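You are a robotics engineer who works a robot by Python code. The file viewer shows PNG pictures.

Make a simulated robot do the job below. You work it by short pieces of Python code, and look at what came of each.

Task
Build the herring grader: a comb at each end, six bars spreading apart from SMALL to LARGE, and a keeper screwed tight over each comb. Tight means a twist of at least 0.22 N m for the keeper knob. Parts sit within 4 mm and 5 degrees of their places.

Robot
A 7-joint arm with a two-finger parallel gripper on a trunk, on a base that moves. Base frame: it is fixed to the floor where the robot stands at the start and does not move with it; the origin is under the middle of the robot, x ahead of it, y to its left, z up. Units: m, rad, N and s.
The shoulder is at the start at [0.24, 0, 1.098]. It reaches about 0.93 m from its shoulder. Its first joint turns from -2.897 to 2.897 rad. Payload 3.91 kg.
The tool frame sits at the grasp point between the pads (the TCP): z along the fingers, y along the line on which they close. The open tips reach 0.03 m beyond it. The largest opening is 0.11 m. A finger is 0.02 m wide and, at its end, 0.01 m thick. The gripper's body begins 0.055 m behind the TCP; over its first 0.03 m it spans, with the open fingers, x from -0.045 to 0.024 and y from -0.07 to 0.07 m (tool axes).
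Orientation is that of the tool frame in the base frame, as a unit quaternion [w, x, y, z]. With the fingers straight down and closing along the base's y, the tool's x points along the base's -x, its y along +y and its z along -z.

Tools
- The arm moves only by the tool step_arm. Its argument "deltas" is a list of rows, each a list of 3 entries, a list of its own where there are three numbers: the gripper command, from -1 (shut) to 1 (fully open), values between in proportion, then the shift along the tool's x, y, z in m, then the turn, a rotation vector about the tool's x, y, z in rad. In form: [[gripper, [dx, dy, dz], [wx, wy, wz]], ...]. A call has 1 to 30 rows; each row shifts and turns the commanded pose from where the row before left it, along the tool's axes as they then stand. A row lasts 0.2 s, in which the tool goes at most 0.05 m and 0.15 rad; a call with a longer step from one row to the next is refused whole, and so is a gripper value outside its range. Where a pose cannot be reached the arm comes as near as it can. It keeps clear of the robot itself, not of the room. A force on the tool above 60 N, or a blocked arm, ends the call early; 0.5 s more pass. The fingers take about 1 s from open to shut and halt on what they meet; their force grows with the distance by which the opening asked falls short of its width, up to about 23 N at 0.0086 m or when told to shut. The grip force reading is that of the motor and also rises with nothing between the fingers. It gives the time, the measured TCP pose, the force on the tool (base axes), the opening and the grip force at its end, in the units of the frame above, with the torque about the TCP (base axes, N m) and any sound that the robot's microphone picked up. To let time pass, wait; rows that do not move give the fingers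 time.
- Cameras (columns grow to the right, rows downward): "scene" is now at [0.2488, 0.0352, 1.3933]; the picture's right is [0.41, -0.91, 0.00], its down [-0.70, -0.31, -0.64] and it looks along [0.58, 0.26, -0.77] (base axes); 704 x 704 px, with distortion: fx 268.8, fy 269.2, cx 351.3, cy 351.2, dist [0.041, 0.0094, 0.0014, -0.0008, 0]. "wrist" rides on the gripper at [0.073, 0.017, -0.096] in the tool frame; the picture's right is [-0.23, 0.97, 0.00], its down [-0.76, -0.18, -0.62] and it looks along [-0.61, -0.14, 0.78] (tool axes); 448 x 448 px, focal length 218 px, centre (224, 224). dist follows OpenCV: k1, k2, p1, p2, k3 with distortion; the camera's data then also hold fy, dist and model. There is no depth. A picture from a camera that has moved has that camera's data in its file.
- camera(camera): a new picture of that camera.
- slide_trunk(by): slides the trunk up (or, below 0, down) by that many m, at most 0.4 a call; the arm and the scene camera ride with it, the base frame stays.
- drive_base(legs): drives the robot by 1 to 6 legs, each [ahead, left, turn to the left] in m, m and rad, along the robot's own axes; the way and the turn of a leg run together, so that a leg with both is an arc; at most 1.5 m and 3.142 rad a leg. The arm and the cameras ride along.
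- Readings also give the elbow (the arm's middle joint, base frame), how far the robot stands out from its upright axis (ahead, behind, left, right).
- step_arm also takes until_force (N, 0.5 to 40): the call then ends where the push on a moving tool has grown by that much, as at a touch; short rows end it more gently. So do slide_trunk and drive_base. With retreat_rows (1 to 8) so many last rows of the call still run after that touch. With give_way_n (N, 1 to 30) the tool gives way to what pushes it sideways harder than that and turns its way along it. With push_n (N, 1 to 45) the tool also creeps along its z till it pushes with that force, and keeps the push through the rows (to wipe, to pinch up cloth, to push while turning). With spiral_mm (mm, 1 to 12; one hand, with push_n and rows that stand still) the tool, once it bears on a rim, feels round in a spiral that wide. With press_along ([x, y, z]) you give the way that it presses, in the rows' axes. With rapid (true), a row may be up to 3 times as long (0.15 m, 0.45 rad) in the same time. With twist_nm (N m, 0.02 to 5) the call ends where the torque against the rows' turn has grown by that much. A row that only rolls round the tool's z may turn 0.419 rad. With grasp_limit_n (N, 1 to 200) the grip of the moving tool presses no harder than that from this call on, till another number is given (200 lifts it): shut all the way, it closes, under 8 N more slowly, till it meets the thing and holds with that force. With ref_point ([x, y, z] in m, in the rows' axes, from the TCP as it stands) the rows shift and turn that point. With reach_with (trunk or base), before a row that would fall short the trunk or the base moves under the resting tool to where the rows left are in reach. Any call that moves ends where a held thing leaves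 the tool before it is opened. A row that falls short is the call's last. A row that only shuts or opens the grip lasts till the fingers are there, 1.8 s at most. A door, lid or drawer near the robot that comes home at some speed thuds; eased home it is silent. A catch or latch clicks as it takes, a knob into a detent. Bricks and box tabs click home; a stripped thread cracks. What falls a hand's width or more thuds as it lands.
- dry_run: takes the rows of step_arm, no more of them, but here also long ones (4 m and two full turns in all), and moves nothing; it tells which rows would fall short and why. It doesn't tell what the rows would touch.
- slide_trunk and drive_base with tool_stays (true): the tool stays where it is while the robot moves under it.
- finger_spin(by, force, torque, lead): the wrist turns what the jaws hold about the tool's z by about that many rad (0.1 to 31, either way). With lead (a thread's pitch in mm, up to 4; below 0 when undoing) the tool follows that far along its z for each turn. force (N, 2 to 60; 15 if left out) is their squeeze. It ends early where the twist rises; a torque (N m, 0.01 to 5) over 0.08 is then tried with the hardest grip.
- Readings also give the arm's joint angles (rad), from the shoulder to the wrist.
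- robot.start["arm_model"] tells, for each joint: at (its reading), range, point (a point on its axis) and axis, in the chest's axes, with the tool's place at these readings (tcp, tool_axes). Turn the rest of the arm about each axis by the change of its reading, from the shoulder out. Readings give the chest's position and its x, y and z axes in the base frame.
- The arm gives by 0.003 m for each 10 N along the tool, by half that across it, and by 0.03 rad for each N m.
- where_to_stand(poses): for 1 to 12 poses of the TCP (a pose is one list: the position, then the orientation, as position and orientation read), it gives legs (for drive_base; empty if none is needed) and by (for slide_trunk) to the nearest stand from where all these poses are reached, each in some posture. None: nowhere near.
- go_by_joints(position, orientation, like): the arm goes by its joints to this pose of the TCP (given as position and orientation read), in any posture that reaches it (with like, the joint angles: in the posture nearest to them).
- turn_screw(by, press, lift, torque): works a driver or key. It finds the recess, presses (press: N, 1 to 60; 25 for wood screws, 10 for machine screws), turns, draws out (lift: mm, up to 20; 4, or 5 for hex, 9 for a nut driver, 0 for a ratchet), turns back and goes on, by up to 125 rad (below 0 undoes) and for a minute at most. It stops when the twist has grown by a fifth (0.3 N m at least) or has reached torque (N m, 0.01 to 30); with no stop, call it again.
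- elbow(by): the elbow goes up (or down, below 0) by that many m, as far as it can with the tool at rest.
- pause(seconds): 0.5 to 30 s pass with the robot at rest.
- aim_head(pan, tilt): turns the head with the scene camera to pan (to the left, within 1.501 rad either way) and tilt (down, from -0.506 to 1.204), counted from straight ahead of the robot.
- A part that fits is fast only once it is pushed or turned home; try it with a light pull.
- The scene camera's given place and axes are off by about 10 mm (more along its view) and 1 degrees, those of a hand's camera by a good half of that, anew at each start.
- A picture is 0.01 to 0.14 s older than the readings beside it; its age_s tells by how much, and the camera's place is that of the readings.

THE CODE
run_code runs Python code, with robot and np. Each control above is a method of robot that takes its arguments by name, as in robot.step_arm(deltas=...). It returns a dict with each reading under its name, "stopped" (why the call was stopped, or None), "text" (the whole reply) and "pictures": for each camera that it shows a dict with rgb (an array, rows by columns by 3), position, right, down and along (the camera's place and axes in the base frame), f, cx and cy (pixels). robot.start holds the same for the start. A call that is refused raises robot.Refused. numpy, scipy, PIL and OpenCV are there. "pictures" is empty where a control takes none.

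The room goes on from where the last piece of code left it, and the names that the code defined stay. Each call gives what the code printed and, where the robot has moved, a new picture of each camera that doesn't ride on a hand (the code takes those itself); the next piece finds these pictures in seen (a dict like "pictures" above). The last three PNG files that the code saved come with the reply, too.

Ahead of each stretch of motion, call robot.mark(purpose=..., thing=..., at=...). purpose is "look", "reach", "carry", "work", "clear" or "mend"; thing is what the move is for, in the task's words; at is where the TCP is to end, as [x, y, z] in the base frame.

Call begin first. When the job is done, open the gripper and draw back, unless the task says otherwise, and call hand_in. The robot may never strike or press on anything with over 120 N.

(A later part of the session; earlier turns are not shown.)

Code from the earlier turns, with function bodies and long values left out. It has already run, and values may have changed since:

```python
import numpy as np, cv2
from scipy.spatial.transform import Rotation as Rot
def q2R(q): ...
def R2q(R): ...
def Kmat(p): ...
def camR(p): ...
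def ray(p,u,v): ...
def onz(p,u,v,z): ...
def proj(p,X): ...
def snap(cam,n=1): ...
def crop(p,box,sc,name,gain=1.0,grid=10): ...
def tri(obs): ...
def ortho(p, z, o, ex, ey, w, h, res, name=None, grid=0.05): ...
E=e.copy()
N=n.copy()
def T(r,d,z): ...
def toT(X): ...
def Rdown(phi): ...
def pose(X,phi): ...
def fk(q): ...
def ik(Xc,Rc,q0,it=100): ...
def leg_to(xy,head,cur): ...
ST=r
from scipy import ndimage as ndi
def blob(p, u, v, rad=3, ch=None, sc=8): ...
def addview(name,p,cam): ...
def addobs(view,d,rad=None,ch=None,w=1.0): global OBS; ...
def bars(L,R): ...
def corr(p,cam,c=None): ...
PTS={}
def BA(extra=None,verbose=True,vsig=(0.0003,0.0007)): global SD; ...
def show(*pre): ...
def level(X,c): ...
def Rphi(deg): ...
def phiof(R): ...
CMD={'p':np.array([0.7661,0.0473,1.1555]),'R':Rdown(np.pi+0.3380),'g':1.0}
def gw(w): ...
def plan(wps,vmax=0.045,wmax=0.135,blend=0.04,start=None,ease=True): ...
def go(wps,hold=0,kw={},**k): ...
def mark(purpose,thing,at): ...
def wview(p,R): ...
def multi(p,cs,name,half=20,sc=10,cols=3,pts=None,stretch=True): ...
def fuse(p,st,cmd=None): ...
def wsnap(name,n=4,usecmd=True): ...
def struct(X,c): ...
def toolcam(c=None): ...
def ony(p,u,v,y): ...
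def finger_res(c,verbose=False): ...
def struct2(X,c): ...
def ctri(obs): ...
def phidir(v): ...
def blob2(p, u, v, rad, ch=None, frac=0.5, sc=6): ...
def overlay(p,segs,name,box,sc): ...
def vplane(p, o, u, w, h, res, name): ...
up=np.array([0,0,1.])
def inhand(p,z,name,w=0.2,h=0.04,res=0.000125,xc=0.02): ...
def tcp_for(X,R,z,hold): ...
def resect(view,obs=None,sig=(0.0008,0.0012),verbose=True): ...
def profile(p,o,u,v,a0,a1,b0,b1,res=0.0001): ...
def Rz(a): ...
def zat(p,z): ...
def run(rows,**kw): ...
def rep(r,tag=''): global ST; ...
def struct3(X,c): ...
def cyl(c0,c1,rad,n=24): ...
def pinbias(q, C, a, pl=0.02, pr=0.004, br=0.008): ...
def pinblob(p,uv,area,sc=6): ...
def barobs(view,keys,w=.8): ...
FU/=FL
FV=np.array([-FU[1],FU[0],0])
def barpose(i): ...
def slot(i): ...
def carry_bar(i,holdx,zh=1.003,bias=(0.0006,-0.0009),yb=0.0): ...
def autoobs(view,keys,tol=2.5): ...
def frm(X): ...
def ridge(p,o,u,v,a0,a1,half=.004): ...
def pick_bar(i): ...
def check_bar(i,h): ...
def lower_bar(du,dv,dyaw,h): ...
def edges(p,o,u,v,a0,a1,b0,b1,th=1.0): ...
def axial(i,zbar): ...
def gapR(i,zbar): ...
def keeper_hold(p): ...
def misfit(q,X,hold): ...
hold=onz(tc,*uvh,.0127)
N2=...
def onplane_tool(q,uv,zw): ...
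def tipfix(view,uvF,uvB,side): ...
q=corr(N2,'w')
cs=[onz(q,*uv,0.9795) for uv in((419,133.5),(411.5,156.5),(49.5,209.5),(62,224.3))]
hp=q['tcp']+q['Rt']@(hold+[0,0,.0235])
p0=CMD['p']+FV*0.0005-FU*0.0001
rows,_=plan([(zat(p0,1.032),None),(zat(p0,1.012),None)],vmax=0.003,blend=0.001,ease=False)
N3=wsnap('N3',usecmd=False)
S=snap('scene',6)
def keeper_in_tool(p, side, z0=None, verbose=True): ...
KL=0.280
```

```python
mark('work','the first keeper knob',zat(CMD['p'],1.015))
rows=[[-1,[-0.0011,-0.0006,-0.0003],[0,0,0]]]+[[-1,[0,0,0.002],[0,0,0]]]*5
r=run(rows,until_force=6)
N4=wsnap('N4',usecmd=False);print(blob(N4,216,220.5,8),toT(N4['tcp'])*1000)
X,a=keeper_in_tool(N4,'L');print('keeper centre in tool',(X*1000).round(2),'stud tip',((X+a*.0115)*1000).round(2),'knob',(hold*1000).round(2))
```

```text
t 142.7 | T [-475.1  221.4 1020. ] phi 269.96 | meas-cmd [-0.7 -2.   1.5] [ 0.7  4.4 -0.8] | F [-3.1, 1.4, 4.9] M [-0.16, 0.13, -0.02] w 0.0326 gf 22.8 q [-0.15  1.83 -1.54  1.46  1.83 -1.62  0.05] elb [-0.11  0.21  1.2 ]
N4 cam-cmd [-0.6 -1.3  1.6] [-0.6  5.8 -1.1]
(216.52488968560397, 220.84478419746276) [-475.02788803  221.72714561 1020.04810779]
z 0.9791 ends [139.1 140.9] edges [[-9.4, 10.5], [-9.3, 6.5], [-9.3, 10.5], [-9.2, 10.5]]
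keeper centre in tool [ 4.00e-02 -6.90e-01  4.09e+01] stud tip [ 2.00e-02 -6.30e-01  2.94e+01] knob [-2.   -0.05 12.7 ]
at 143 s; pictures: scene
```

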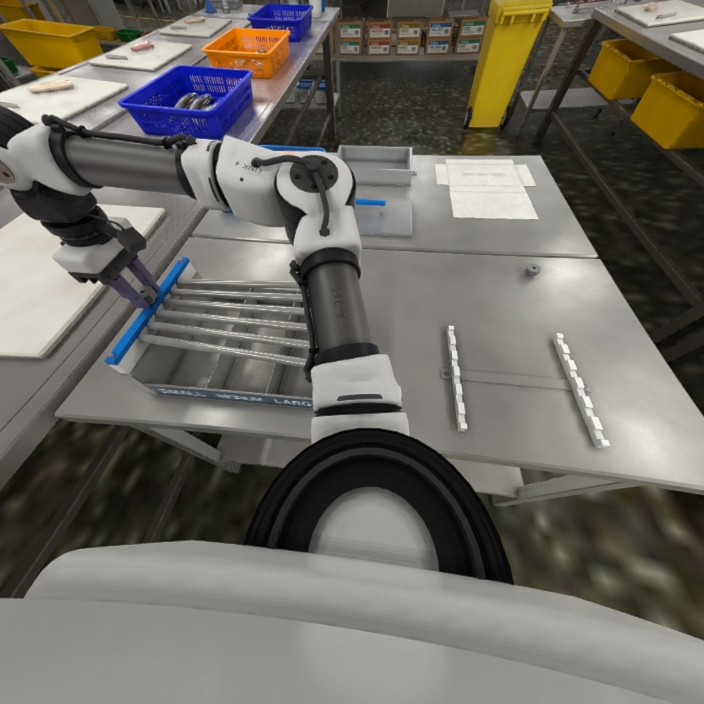

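```python
def turn_about(ang,ref,lead,n,g=-1,shift=(0,0,0),**kw):
    # rows that roll the hand about a vertical axis through ref (tool frame)
    rows=[];ref=np.array(ref,float);dR=Rot.from_rotvec([0,0,ang/n]).as_matrix()
    for i in range(n):
        d=ref-dR@ref+np.array([0,0,lead*ang/n/(2*np.pi)])+Rot.from_rotvec([0,0,-ang/n*i]).apply(np.array(shift)/n)
        rows.append([g,[float(v) for v in d],[0,0,float(ang/n)]])
    return run(rows,**kw)
ref=[-0.0017,-0.0003,0]
r=turn_about(2.356,ref,0.00125,16,twist_nm=0.2)
N5=wsnap('N5',usecmd=False);crop(N5,(0,0,448,320),2,'a.png',grid=20);print(blob(N5,216,220.5,8),toT(N5['tcp'])*1000)
```

```text
t 146.3 | T [-476.6  221.6 1019.5] phi 135.40 | meas-cmd [ 0.9 -1.1  1.5] [2.4 1.5 6.7] | F [-3.0, 0.2, 5.1] M [-0.04, -0.04, 0.06] w 0.0326 gf 23.1 q [-0.16  1.9  -1.62  1.46  1.91 -1.56  2.38] elb [-0.11  0.2   1.22]
N5 cam-cmd [ 0.2 -2.7  0.2] [2.  0.2 5.5]
(216.22420103092784, 220.85670962199313) [-476.91406691  220.77667216 1018.84992885]
at 146 s; pictures: scene, a.png
```

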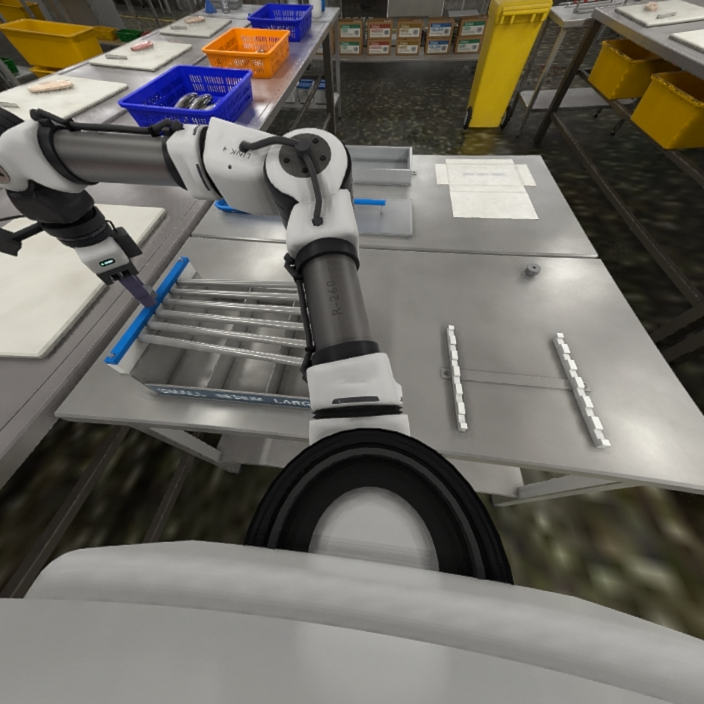

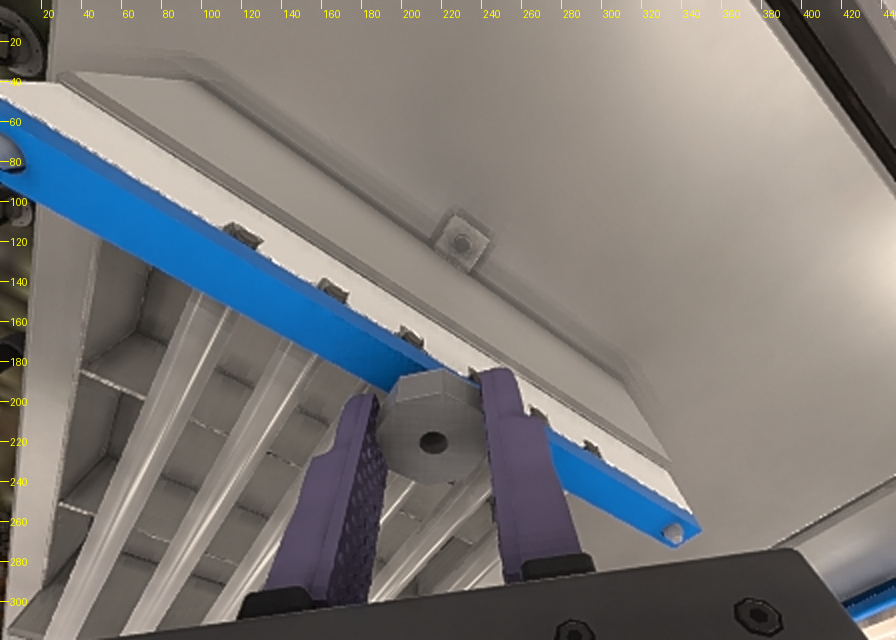

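```python
sh=np.array(ref)+CMD['R'].T@np.array([-0.0007,0,0.001])
rows=[[gw(.042),[0,0,0],[0,0,0]],[gw(.042),[float(v) for v in sh],[0,0,-0.14]]]+[[gw(.042),[0,0,0],[0,0,-(2.356-.14)/6]]]*6
r=run(rows)
N6=wsnap('N6',usecmd=False);b=blob(N6,216,220,8);print(b,(onz(toolcam(),*b,.0127)*1000).round(2))
X,a=keeper_in_tool(N6,'L');print('keeper centre in tool',(X*1000).round(2))
crop(N6,(0,0,448,320),2,'a.png',grid=20)
```

```text
t 149.0 | T [-475.9  222.8 1017.8] phi 270.27 | meas-cmd [ 0.4 -0.2 -1.2] [1.2 1.6 4.8] | F [-0.8, 0.5, -0.1] M [0.02, -0.03, 0.02] w 0.0415 gf 0.1 q [-0.16  1.75 -1.46  1.46  1.74 -1.7   0.06] elb [-0.12  0.21  1.17]
N6 cam-cmd [ 0.5  0.5 -2.7] [2.6 1.6 4.7]
(218.3178809071157, 220.86783677349266) [-2.15  1.11 12.7 ]
z 0.9784 ends [138.8 141.2] edges [[-8.4, 7.5], [-8.6, 7.2], [-9.5, 10.5], [-9.8, 10.5]]
keeper centre in tool [ 0.74  0.62 38.66]
at 149 s; pictures: scene, a.png
```

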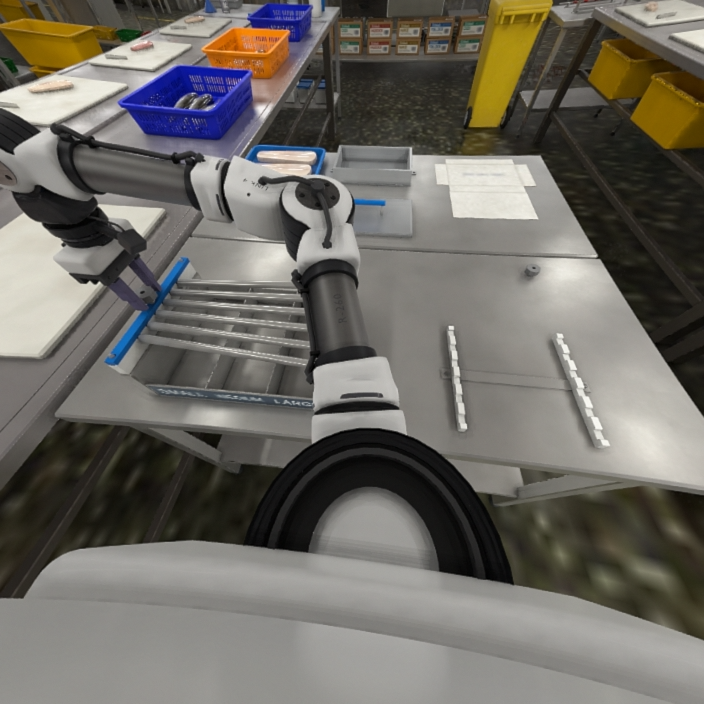

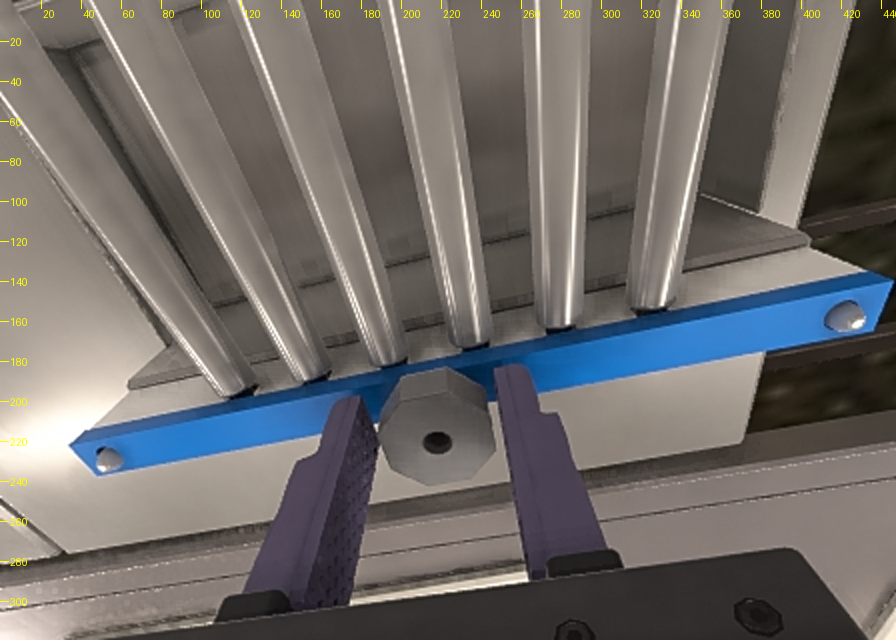

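```python
r=robot.finger_spin(by=28,force=15,torque=0.35,lead=1.25);print(r['text'])
CMD['p']=np.array(r['position']);CMD['R']=q2R(r['orientation']);CMD['g']=gw(r['width']);rep(r)
N7=wsnap('N7',usecmd=False);crop(N7,(0,0,448,320),2,'a.png',grid=20)
S=snap('scene',6);crop(S,(110,260,190,330),12,'c.png')
```

```text
clock: 209.5
position: [0.6024, 0.8177, 1.0149]
orientation: [0.003, 0.349, 0.937, -0.001]
ft_force: [-0.2, 0.1, -0.3]
mean force: [-0.25, 0.03, -0.07]
ft_torque: [0.02, 0.0, -0.02]
width: 0.051
finger_force: 0.0
joint angles: [-0.251, 1.445, -1.114, 1.463, 1.375, -2.012, 2.691]
elbow: [0.7004, 0.5045, 1.0748]
trunk travel left (down, up): [-0.618, 0.065]
robot x, y, heading: [0.1943, 0.1953, 0.343]
stands out: [0.661, 0.34, 0.547, 0.34]
chest position: [0.3249, 0.2432, 1.1035]
chest axes: [[0.9433, 0.3318, 0.0], [-0.3318, 0.9433, 0.0], [0.0, 0.0, 1.0]]
head pan, tilt: [0.099, 1.002]
fingers rolled: 18.326
strokes: 7
 t 209.5 | T [-474.7  221.7 1014.9] phi 119.72 | meas-cmd [0. 0. 0.] [0. 0. 0.] | F [-0.2, 0.1, -0.3] M [0.02, 0.0, -0.02] w 0.051 gf 0.0 q [-0.25  1.44 -1.11  1.46  1.38 -2.01  2.69] elb [-0.15  0.21  1.07]
    ['mean force: [-0.25, 0.03, -0.07]', 'fingers rolled: 18.326', 'strokes: 7']
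N7 cam-cmd [-0.2  1.8 -0.8] [-0.5 -0.9  0.8]
at 210 s; pictures: scene, a.png, c.png
```

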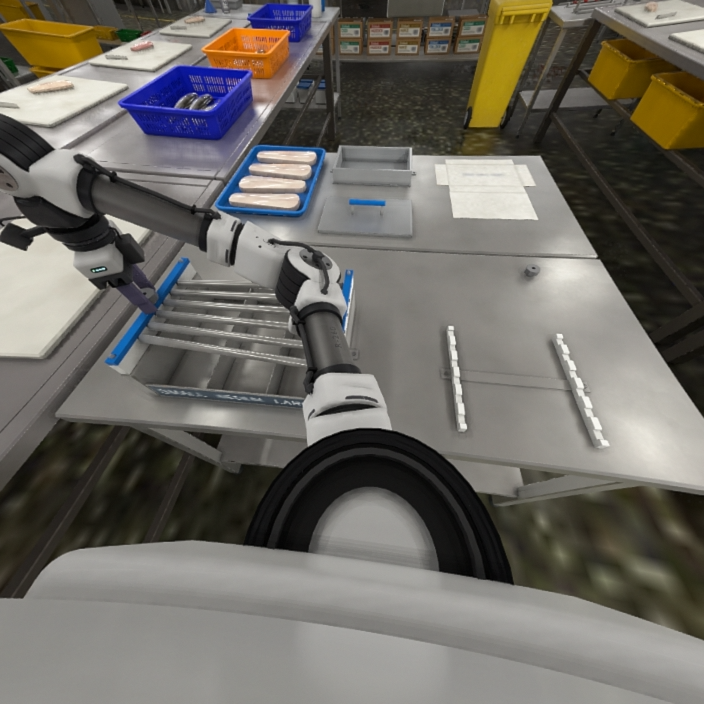

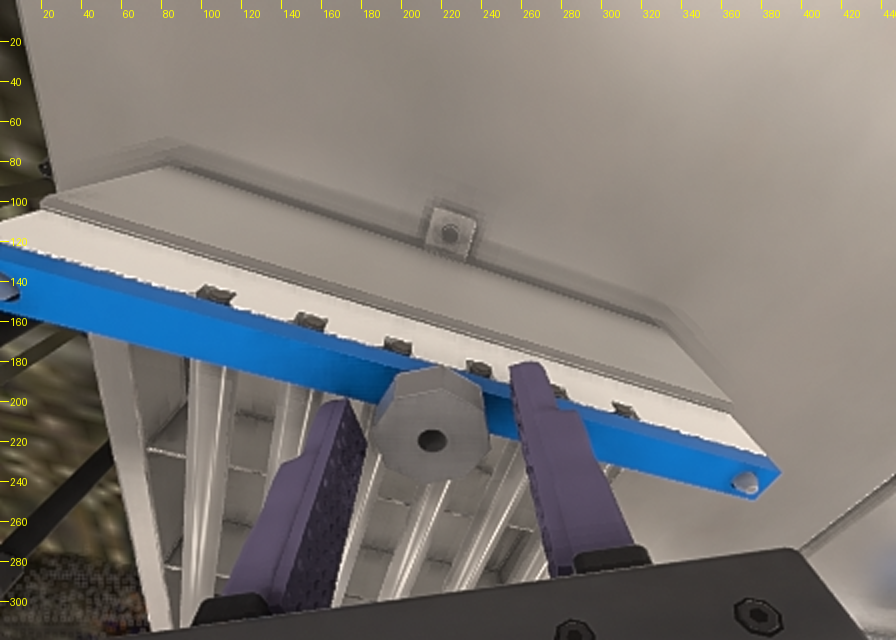

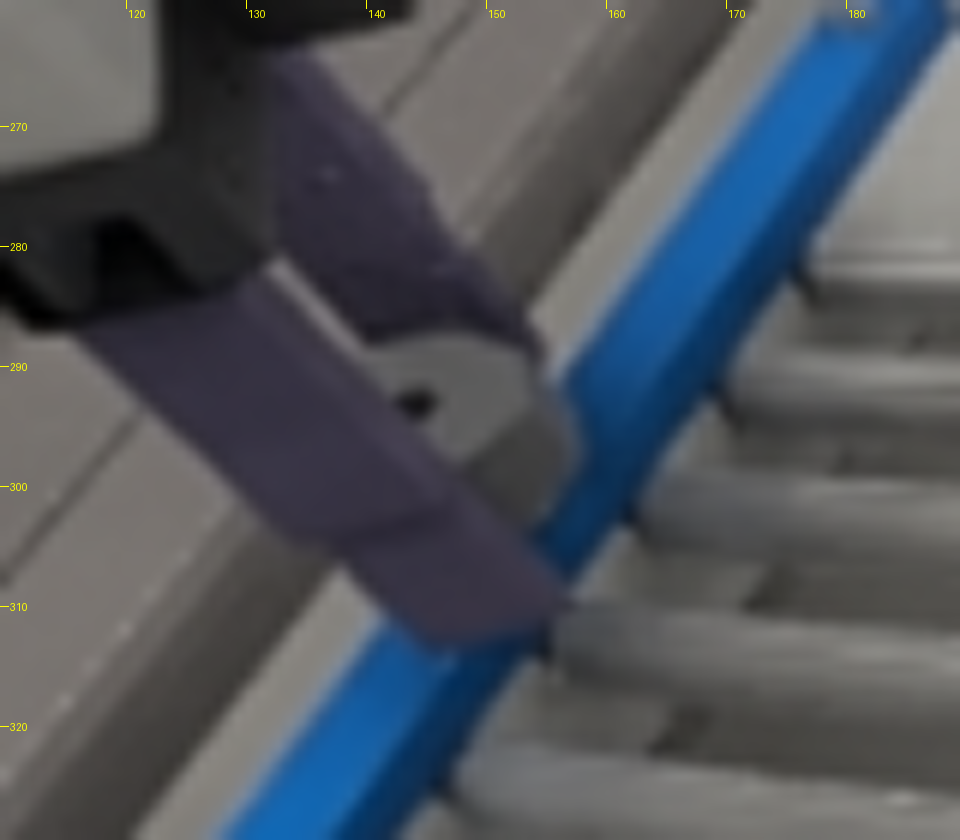

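```python
mark('work','the first keeper knob',CMD['p'])
r=robot.elbow(by=0.14);rep(r)
```

```text
t 210.9 | T [-474.7  221.6 1015. ] phi 119.72 | meas-cmd [-0.  -0.1  0.1] [0. 0. 0.] | F [-0.4, -0.5, 0.1] M [0.02, -0.02, 0.03] w 0.051 gf 0.0 q [-0.16  1.89 -1.62  1.46  1.89 -1.56  2.66] elb [-0.11  0.2   1.21]
at 211 s; pictures: scene
```

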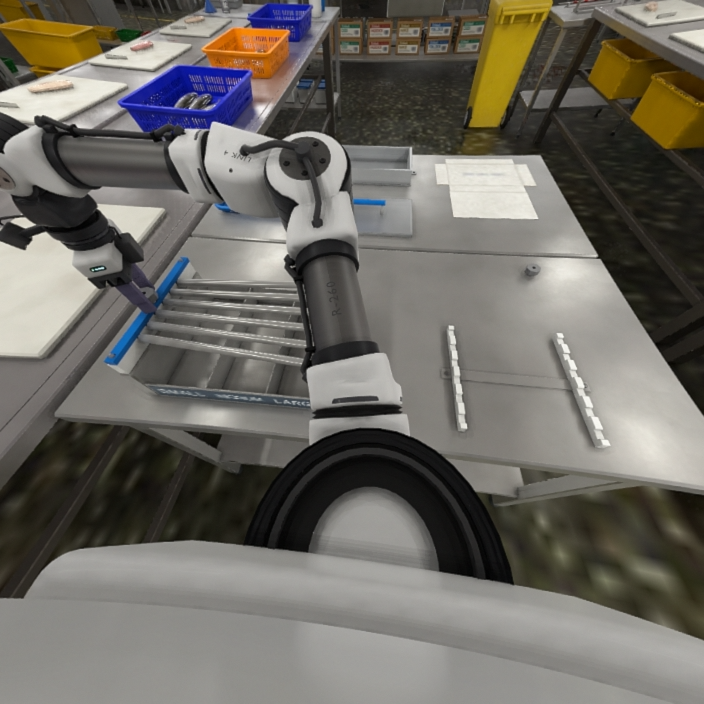

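```python
rows=[[gw(.044),[0,0,0],[0,0,-np.pi/9]]]*9
r=run(rows)
r=robot.finger_spin(by=10.4,force=15,torque=0.35,lead=1.25)
CMD['p']=np.array(r['position']);CMD['R']=q2R(r['orientation']);CMD['g']=gw(r['width']);rep(r)
N8=wsnap('N8',usecmd=False);crop(N8,(0,0,448,320),2,'a.png',grid=20)
S=snap('scene',6);crop(S,(110,260,190,330),12,'c.png')
```

```text
t 213.2 | T [-475.   221.7 1014.8] phi 300.08 | meas-cmd [-0.3  0.  -0.1] [5.1 2.4 6.3] | F [0.2, -0.2, -0.3] M [0.0, 0.02, -0.02] w 0.0437 gf 0.0 q [-0.16  1.73 -1.45  1.46  1.72 -1.71 -0.45] elb [-0.12  0.21  1.17]
 t 239.3 | T [-474.6  221.1 1013.7] phi 184.01 | meas-cmd [0. 0. 0.] [0. 0. 0.] | F [-0.2, 0.2, 0.6] M [0.03, -0.02, 0.0] w 0.0501 gf 0.0 q [-0.24  1.48 -1.16  1.46  1.42 -1.97  1.58] elb [-0.14  0.21  1.08]
    ['mean force: [0.04, 0.03, 0.24]', 'fingers rolled: 4.992', 'strokes: 4', 'stopped: the twist at the wrist rose to the torque asked for']
N8 cam-cmd [-1.7  0.7 -1.1] [ 0.4  1.2 -2.2]
at 239 s; pictures: scene, a.png, c.png
```

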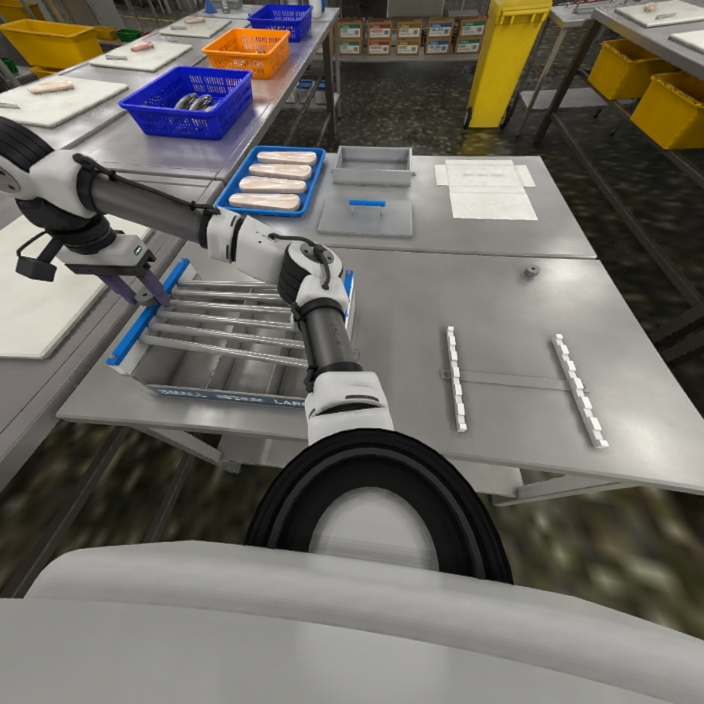

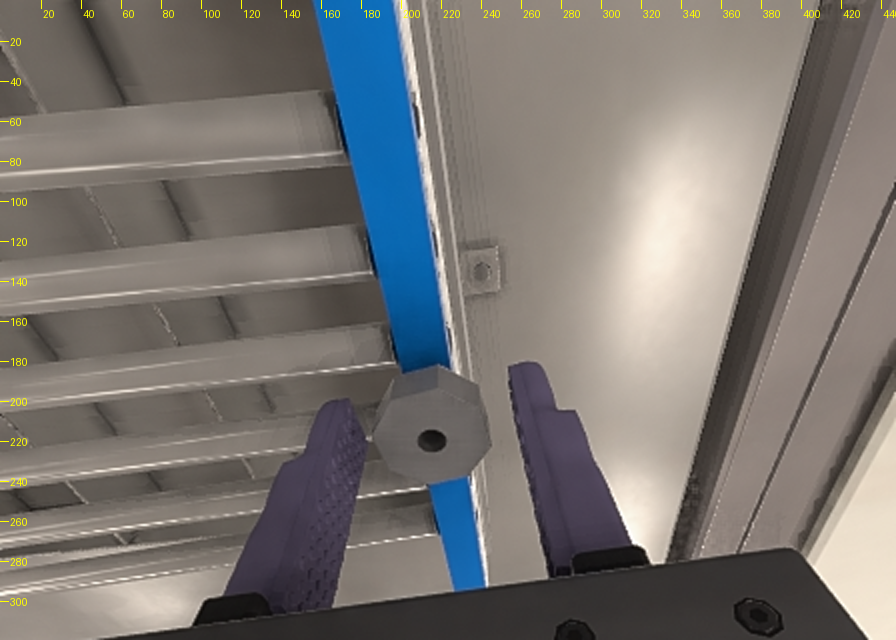

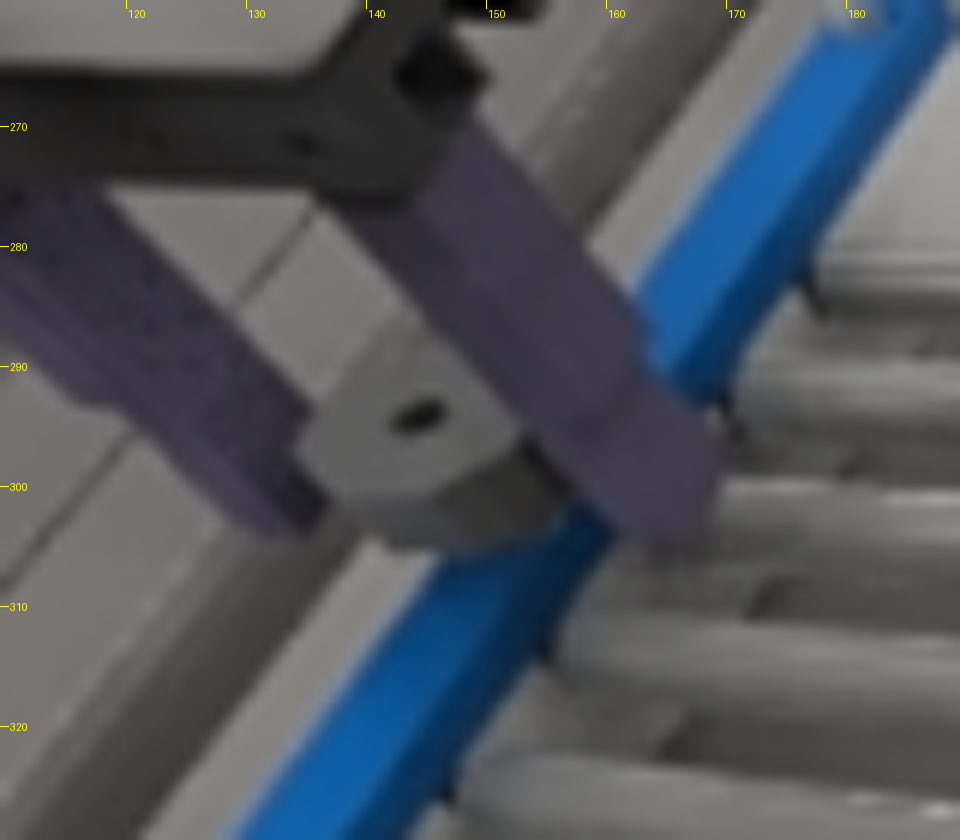

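```python
addview('Sk1',S,'s');autoobs('Sk1',['n2']);qs=resect('Sk1',sig=(.0015,.001),verbose=False)
uv=blob(S,144.5,294,3);ry=ray(qs,*uv);o=qs['position'];t_=((PTS['pLMt']-o)[:2]@ry[:2])/(ry[:2]@ry[:2]);print('knob top',frm(o+ry*t_).round(1))
mark('clear','the first keeper knob',zat(CMD['p'],1.08))
r=go([(zat(CMD['p'],1.08),None)])
if toT(r['elbow'])[2]<1.16: r=robot.elbow(by=0.1);rep(r)
g=zat(PTS['n2'],0.885)
mark('reach','the second keeper knob',g)
b0=np.array(r['chest position'])
r=robot.drive_base(legs=[[0.0,-0.22,0.0]])
CMD['p']=np.array(r['position']);CMD['R']=q2R(r['orientation']);rep(r);print(toT(r['robot x, y, heading']),r['chest axes'])
```

```text
knob top [-1.8940e+02  9.0000e-01  1.0025e+03]
 t 240.6 | T [-474.8  222.1 1079.7] phi 184.01 | meas-cmd [-0.2  1.  -0.3] [0. 0. 0.] | F [-0.4, 0.2, 0.4] M [-0.01, 0.02, 0.02] w 0.0501 gf 0.0 q [-0.21  1.76 -1.3   1.38  1.7  -1.88  1.56] elb [-0.13  0.21  1.18]
 t 243.0 | T [-257.   220.7 1078.4] phi 184.01 | meas-cmd [0. 0. 0.] [0. 0. 0.] | F [0.3, -0.5, -0.4] M [-0.03, -0.01, 0.01] w 0.0501 gf 0.1 q [-0.21  1.76 -1.3   1.38  1.7  -1.88  1.56] elb [0.08 0.21 1.17]
[ 0.19417814 -0.37266918  0.335     ] [[0.9428, 0.3333, 0.0], [-0.3333, 0.9428, -0.0006], [-0.0002, 0.0006, 1.0]]
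at 243 s; pictures: scene
```

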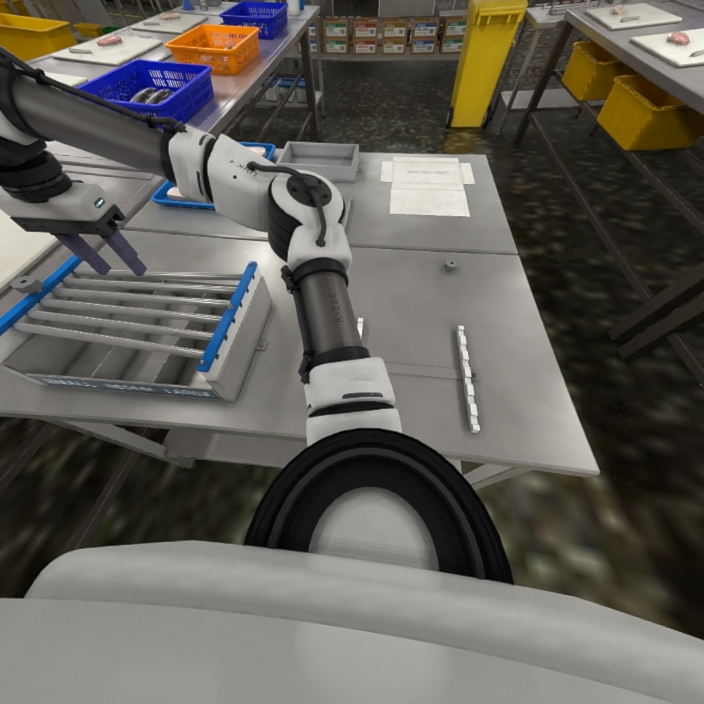

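```python
wps=[(T(.25,.44,1.05),Rphi(240)),(zat(g,0.97),Rphi(256)),(zat(g,0.935),None)]
rows,_=plan(wps,blend=[.1,.02]);d=robot.dry_run(deltas=rows);print(len(rows),d['text'])
if 'every row' in d['text']:
    r=run(rows)
    M1=wsnap('M1');crop(M1,(0,0,448,320),2,'a.png',grid=20)
    q=corr(M1,'w');uv=proj(q,PTS['n2'])[0];b=blob(M1,*uv,6.5);X=onz(q,*b,PTS['n1'][2]);print(uv,b,toT(X)*1000,toT(PTS['n2'])*1000)
    im=ortho(q,X[2],X,M1['Rt'][:,0],-M1['Rt'][:,1],.06,.06,.00008,'b.png',grid=.005)
```

```text
20 every row is in reach
 t 247.4 | T [394.  533.5 933.5] phi 256.01 | meas-cmd [ 1.6  1.  -1.5] [-1.7  7.   0.1] | F [0.6, 0.7, 0.3] M [-0.03, -0.01, -0.02] w 0.0501 gf 0.0 q [ 0.66  1.6  -1.49  0.74  1.54 -1.65 -1.25] elb [0.38 0.18 1.11]
M1 cam-cmd [ 0.7  2.9 -2.7] [0.5 6.1 0.1]
[218.70670716 180.17178471] (219.52589373163565, 182.39783300685602) [390.42457894 532.72007493 871.53204578] [392.37708698 532.42620466 871.46198221]
at 247 s; pictures: scene, a.png, b.png
```

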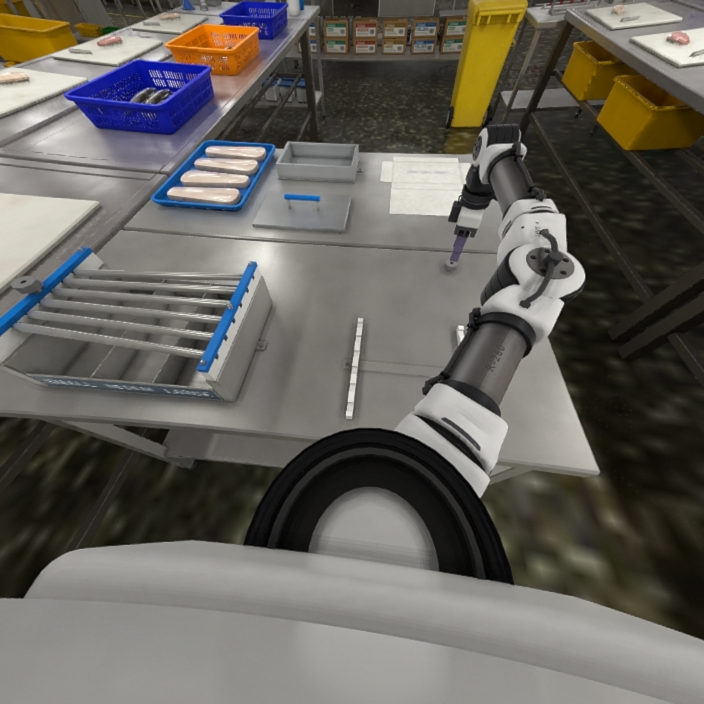

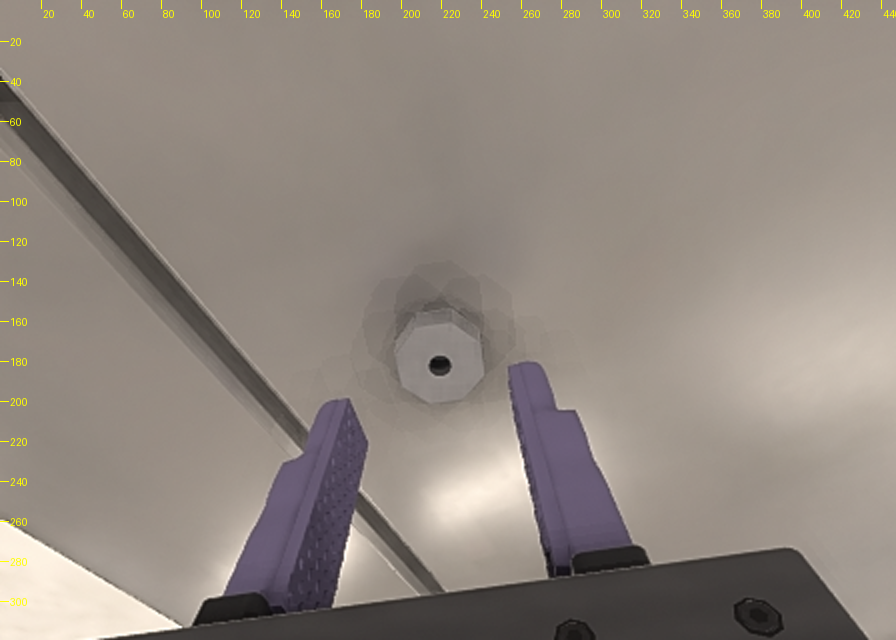

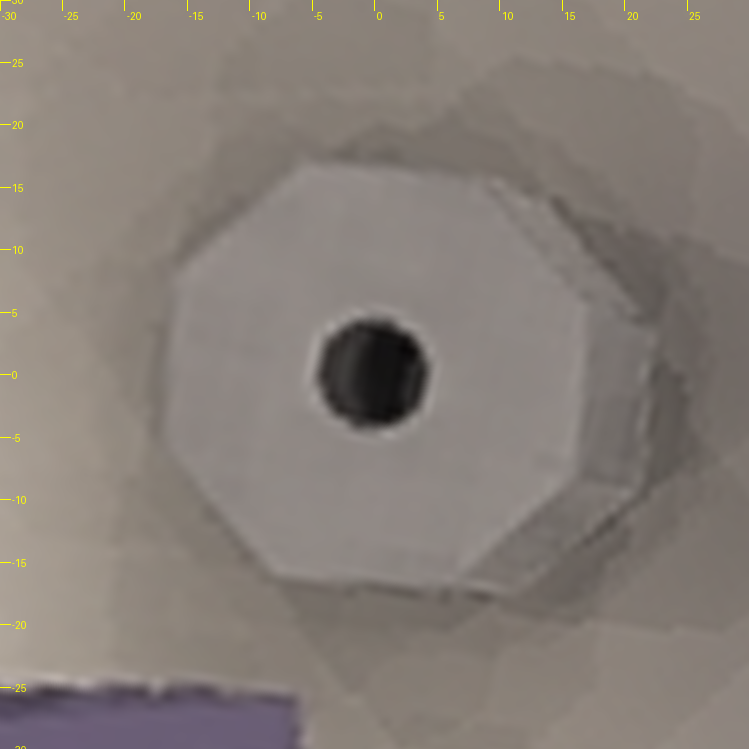

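```python
dxy=X-M1['tcp'];p0=CMD['p']+np.array([dxy[0],dxy[1],0]);zf=CMD['p'][2]+(0.8852-M1['tcp'][2])
r=go([(zat(p0,zf+0.02),Rphi(251.5)),(zat(p0,zf),None)],blend=.01,vmax=.03)
r=run([[-1,[0,0,0],[0,0,0]]])
M2=wsnap('M2');inhand(M2,0.0135,'b.png',w=.07,h=.05,res=.00007,xc=.0)
tc=toolcam();uvh=blob(M2,216,219.5,8);print(uvh,[(onz(tc,*uvh,z)*1000).round(2) for z in(.0125,.0135)],toT(M2['tcp'])*1000)
```

```text
t 248.9 | T [390.  532.2 885.8] phi 251.87 | meas-cmd [ 0.4  0.8 -0.9] [0.  0.  6.5] | F [-0.4, -0.6, 0.1] M [0.01, 0.05, 0.0] w 0.0501 gf 0.0 q [ 0.69  1.58 -1.58  0.8   1.58 -1.57 -1.14] elb [0.4  0.17 1.09]
 t 249.6 | T [390.  532.2 885.7] phi 251.87 | meas-cmd [ 0.4  0.8 -1. ] [0.  0.  6.5] | F [-0.6, 1.0, 0.0] M [-0.01, -0.02, 0.0] w 0.0326 gf 23.1 q [ 0.69  1.58 -1.58  0.8   1.58 -1.57 -1.14] elb [0.4  0.17 1.09]
    ['mean force: [-0.08, 0.26, -0.25]']
M2 cam-cmd [-0.8  0.5 -1.8] [1.9 2.3 3.6]
(213.91879656456953, 214.051997102649) [array([ 3.47, -0.19, 12.5 ]), array([ 2.78, -0.39, 13.5 ])] [389.47230422 531.81300199 885.71424002]
at 250 s; pictures: scene, b.png
```

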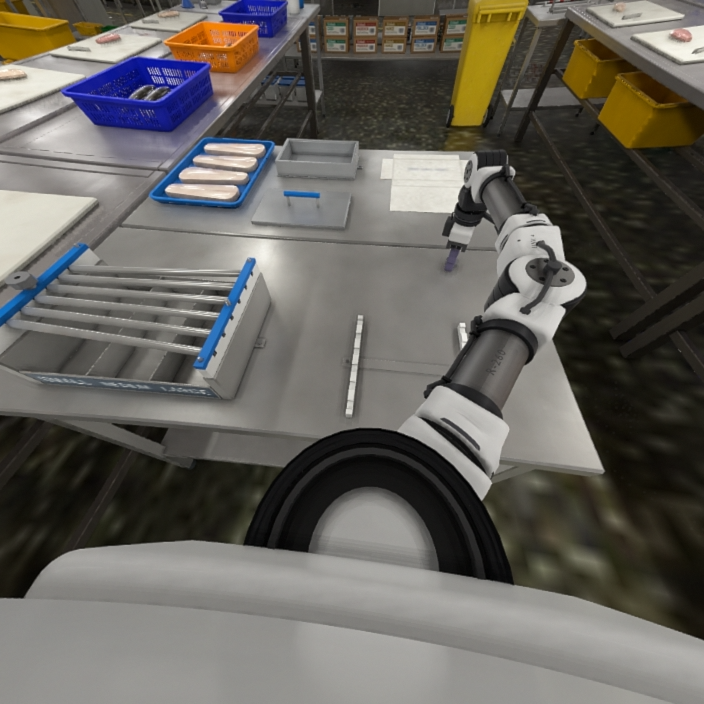

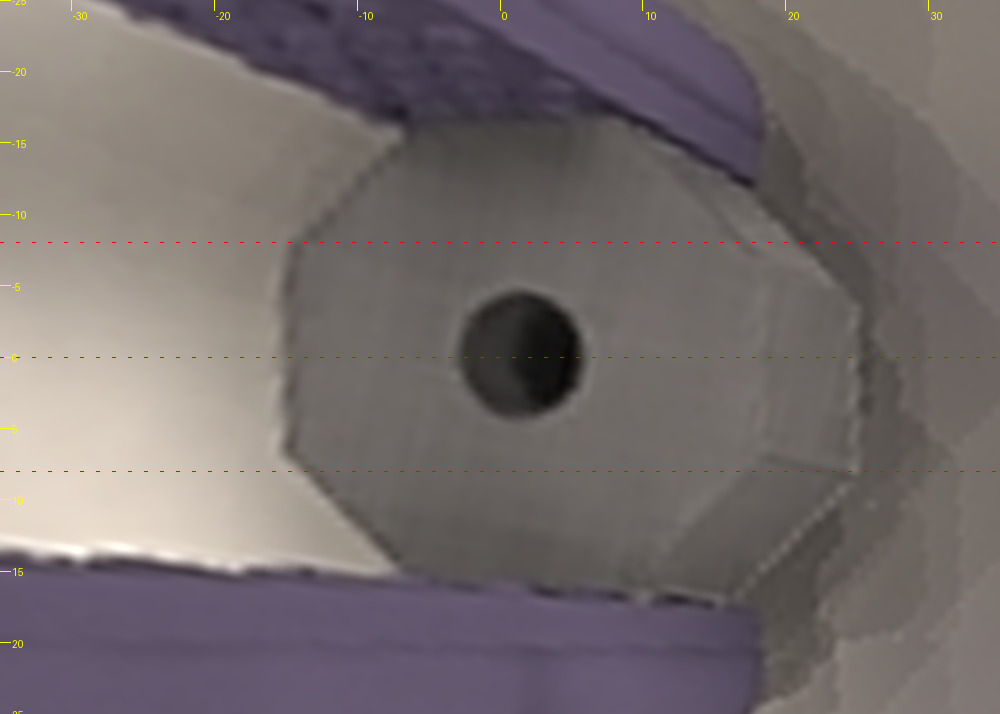

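```python
uvh=proj(tc,[.00145,-.00015,.0135])[0];hold=onz(tc,*uvh,.0130);print(hold*1000)
hv=tcp_for(PTS['pRMb'],Rphi(270),1.034,hold*[1,1,0])
wps=[(zat(CMD['p']-N*.012,0.96),None),(T(.10,.33,1.07),Rphi(266)),(hv+up*0.028+E*0.01,Rphi(270)),(hv,None)]
rows,_=plan(wps,blend=[.04,.08,.025]);d=robot.dry_run(deltas=rows);print(len(rows),d['text'])
def keeper_in_tool2(p,side):
    q=corr(p,'w');Rt=p['Rt'];o=PTS['p%sMb'%side]
    a=p['rgb'].astype(float);bl=dict(q);bl['rgb']=np.repeat(np.clip(a[...,2]-a[...,0],-30,255)[...,None],3,2)
    z=0.9795;uc=0
    for it in range(4):
        ends=[];oo=zat(o,z)+FU*uc
        for sg in(-1,1):
            b,pr=profile(bl,oo,FU,FV*sg,-.006,-.001,.134,.150,0.00005);gr=np.gradient(ndi.gaussian_filter1d(pr,6));ends.append(b[np.argmin(gr)])
        us=[]
        for a0 in(-.11,-.07,.05,.09):
            b,pr=profile(bl,oo,FV,FU,a0,a0+.02,-.014,-.002,0.00005);gr=np.gradient(ndi.gaussian_filter1d(pr,6));us.append(b[np.argmax(gr)]+.00795)
        if it<3: z=q['position'][2]-(q['position'][2]-z)*KL/sum(ends);uc+=np.mean(us)
    X=oo+FV*(ends[1]-ends[0])/2+FU*np.mean(us)
    print('z',round(z,4),'ends',np.round(np.array(ends)*1000,2),'u',np.round((uc+np.array(us))*1000,2))
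    return Rt.T@(X-p['tcp']),Rt.T@up
for p in(N2,N3,N4,N6):
    X,a=keeper_in_tool2(p,'L');print('earlier: stud tip',((X+a*.0115)*1000).round(2))
if 'every row' in d['text']:
    mark('carry','the second keeper knob',zat(hv,1.02))
    r=run(rows);print([l for l in ST['text'].split('\n') if 'allow' in l])
    M3=wsnap('M3');crop(M3,(0,0,448,320),3,'a.png',grid=20)
    X,a=keeper_in_tool2(M3,'R');print('stud tip',((X+a*.0115)*1000).round(2),'knob',(hold*1000).round(2))
    q=corr(M3,'w');Xw=M3['tcp']+M3['Rt']@X;ortho(q,Xw[2],Xw,FV,-FU,0.3,0.03,0.0002,'b.png',grid=0.005);ortho(q,Xw[2],Xw,FV,-FU,0.04,0.03,0.00005,'c.png',grid=0.002)
```

```text
[ 1.80399588 -0.04761758 13.        ]
17 every row is in reach
z 0.9784 ends [139.15 140.85] u [-0.1  -0.05  0.15  0.2 ]
earlier: stud tip [-1.67 -0.84 46.64]
z 0.9789 ends [138.3  141.65] u [0.84 0.89 1.04 1.09]
earlier: stud tip [-3.03 -0.66 36.78]
z 0.9792 ends [139.1 140.9] u [-1.44 -1.34 -1.29 -1.24]
earlier: stud tip [-1.42 -0.64 29.38]
z 0.9784 ends [138.8  141.25] u [-0.49 -0.69 -1.54 -1.79]
earlier: stud tip [-0.36  0.6  27.16]
 t 253.5 | T [ -96.7  220.4 1035.9] phi 269.96 | meas-cmd [0.5 1.4 1.9] [ 5.6  1.  -0.8] | F [-0.5, -0.6, 0.3] M [-0.02, -0.02, -0.03] w 0.0326 gf 23.1 q [ 0.31  1.88 -1.41  1.9   1.92 -1.61  0.05] elb [0.26 0.21 1.21]
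["joints allow a turn about the tool's z of: [2.967, -3.142]"]
M3 cam-cmd [0.5 2.5 0.6] [ 6.2  0.9 -0.9]
z 0.9786 ends [140.25 139.75] u [0.06 0.11 0.21 0.31]
stud tip [ 1.89  1.62 44.75] knob [ 1.8  -0.05 13.  ]
at 254 s; pictures: scene, a.png, b.png, c.png
```

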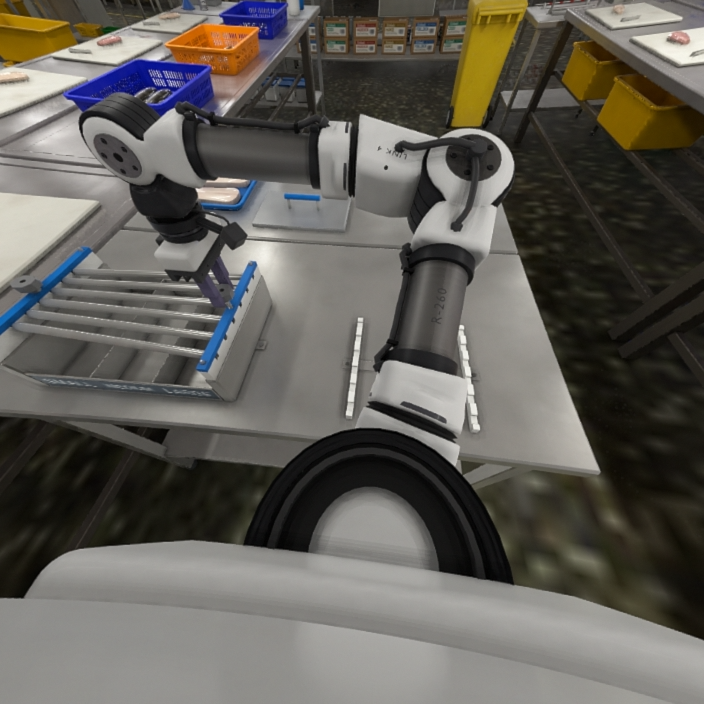

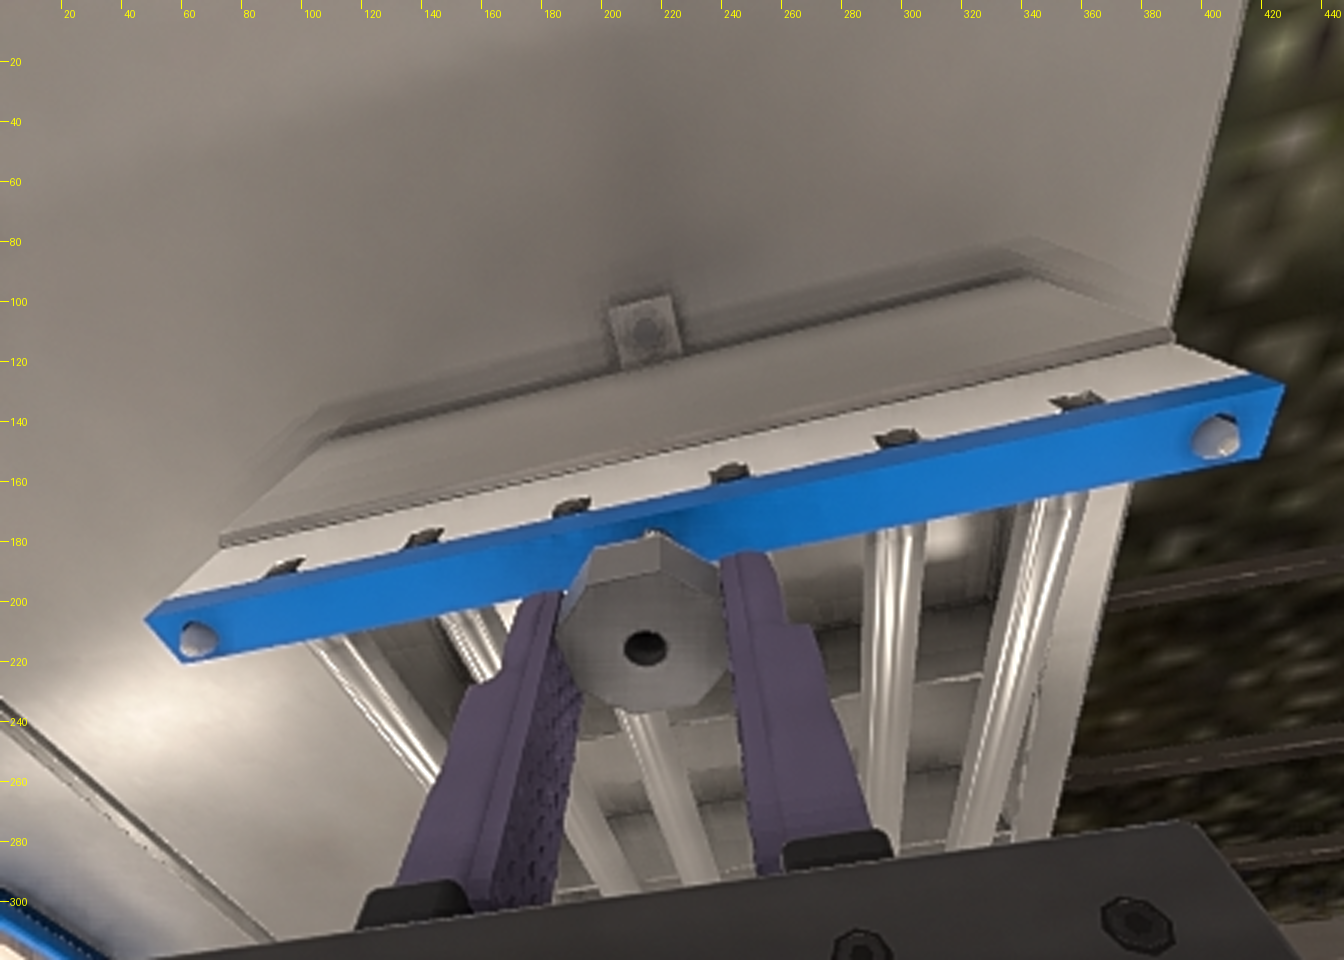

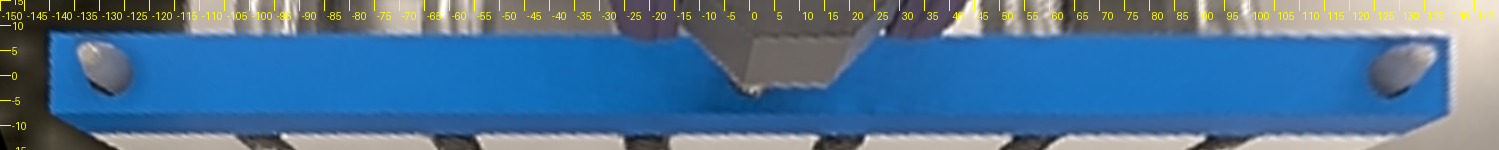

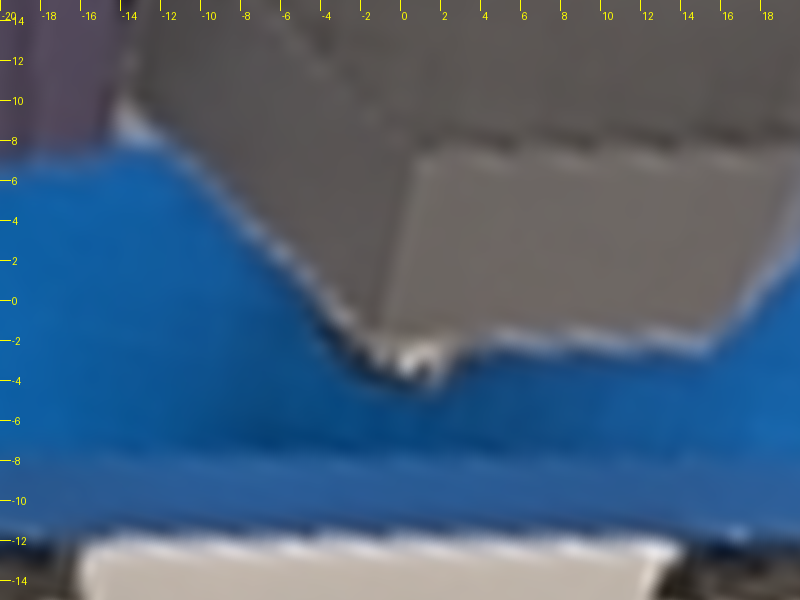

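```python
p0=CMD['p']+CMD['R']@np.array([0.0,0.0013,0])
rows,_=plan([(zat(p0,1.030),None),(zat(p0,1.0165),None)],vmax=0.0025,blend=0.001,ease=False)
r=run(rows,until_force=6)
M4=wsnap('M4',usecmd=False);print(blob(M4,*uvh,8),uvh)
X,a=keeper_in_tool2(M4,'R');print('keeper',(X*1000).round(2),'stud tip',((X+a*.0115)*1000).round(2),'knob',(hold*1000).round(2))
```

```text
t 255.8 | T [ -97.6  220.  1020.2] phi 269.96 | meas-cmd [-0.4  2.2 -0. ] [ 5.6  1.  -0.8] | F [-0.4, 0.4, 0.3] M [-0.01, 0.03, 0.06] w 0.0326 gf 22.7 q [ 0.31  1.87 -1.44  1.91  1.9  -1.58  0.06] elb [0.27 0.21 1.21]
    ["stopped in row 8: the force on the tool changed by as much as was asked; the commanded pose now lies on the row's line, as far along as the tool got"]
M4 cam-cmd [-1.6  1.8 -0.3] [ 6.   2.3 -1.9]
(214.7896768316072, 215.63649948855644) [214.86350422 215.74404561]
z 0.9791 ends [139.85 140.15] u [-0.44 -0.34 -0.24 -0.04]
keeper [ 2.78  0.51 40.94] stud tip [ 2.71  0.5  29.44] knob [ 1.8  -0.05 13.  ]
at 256 s; pictures: scene
```

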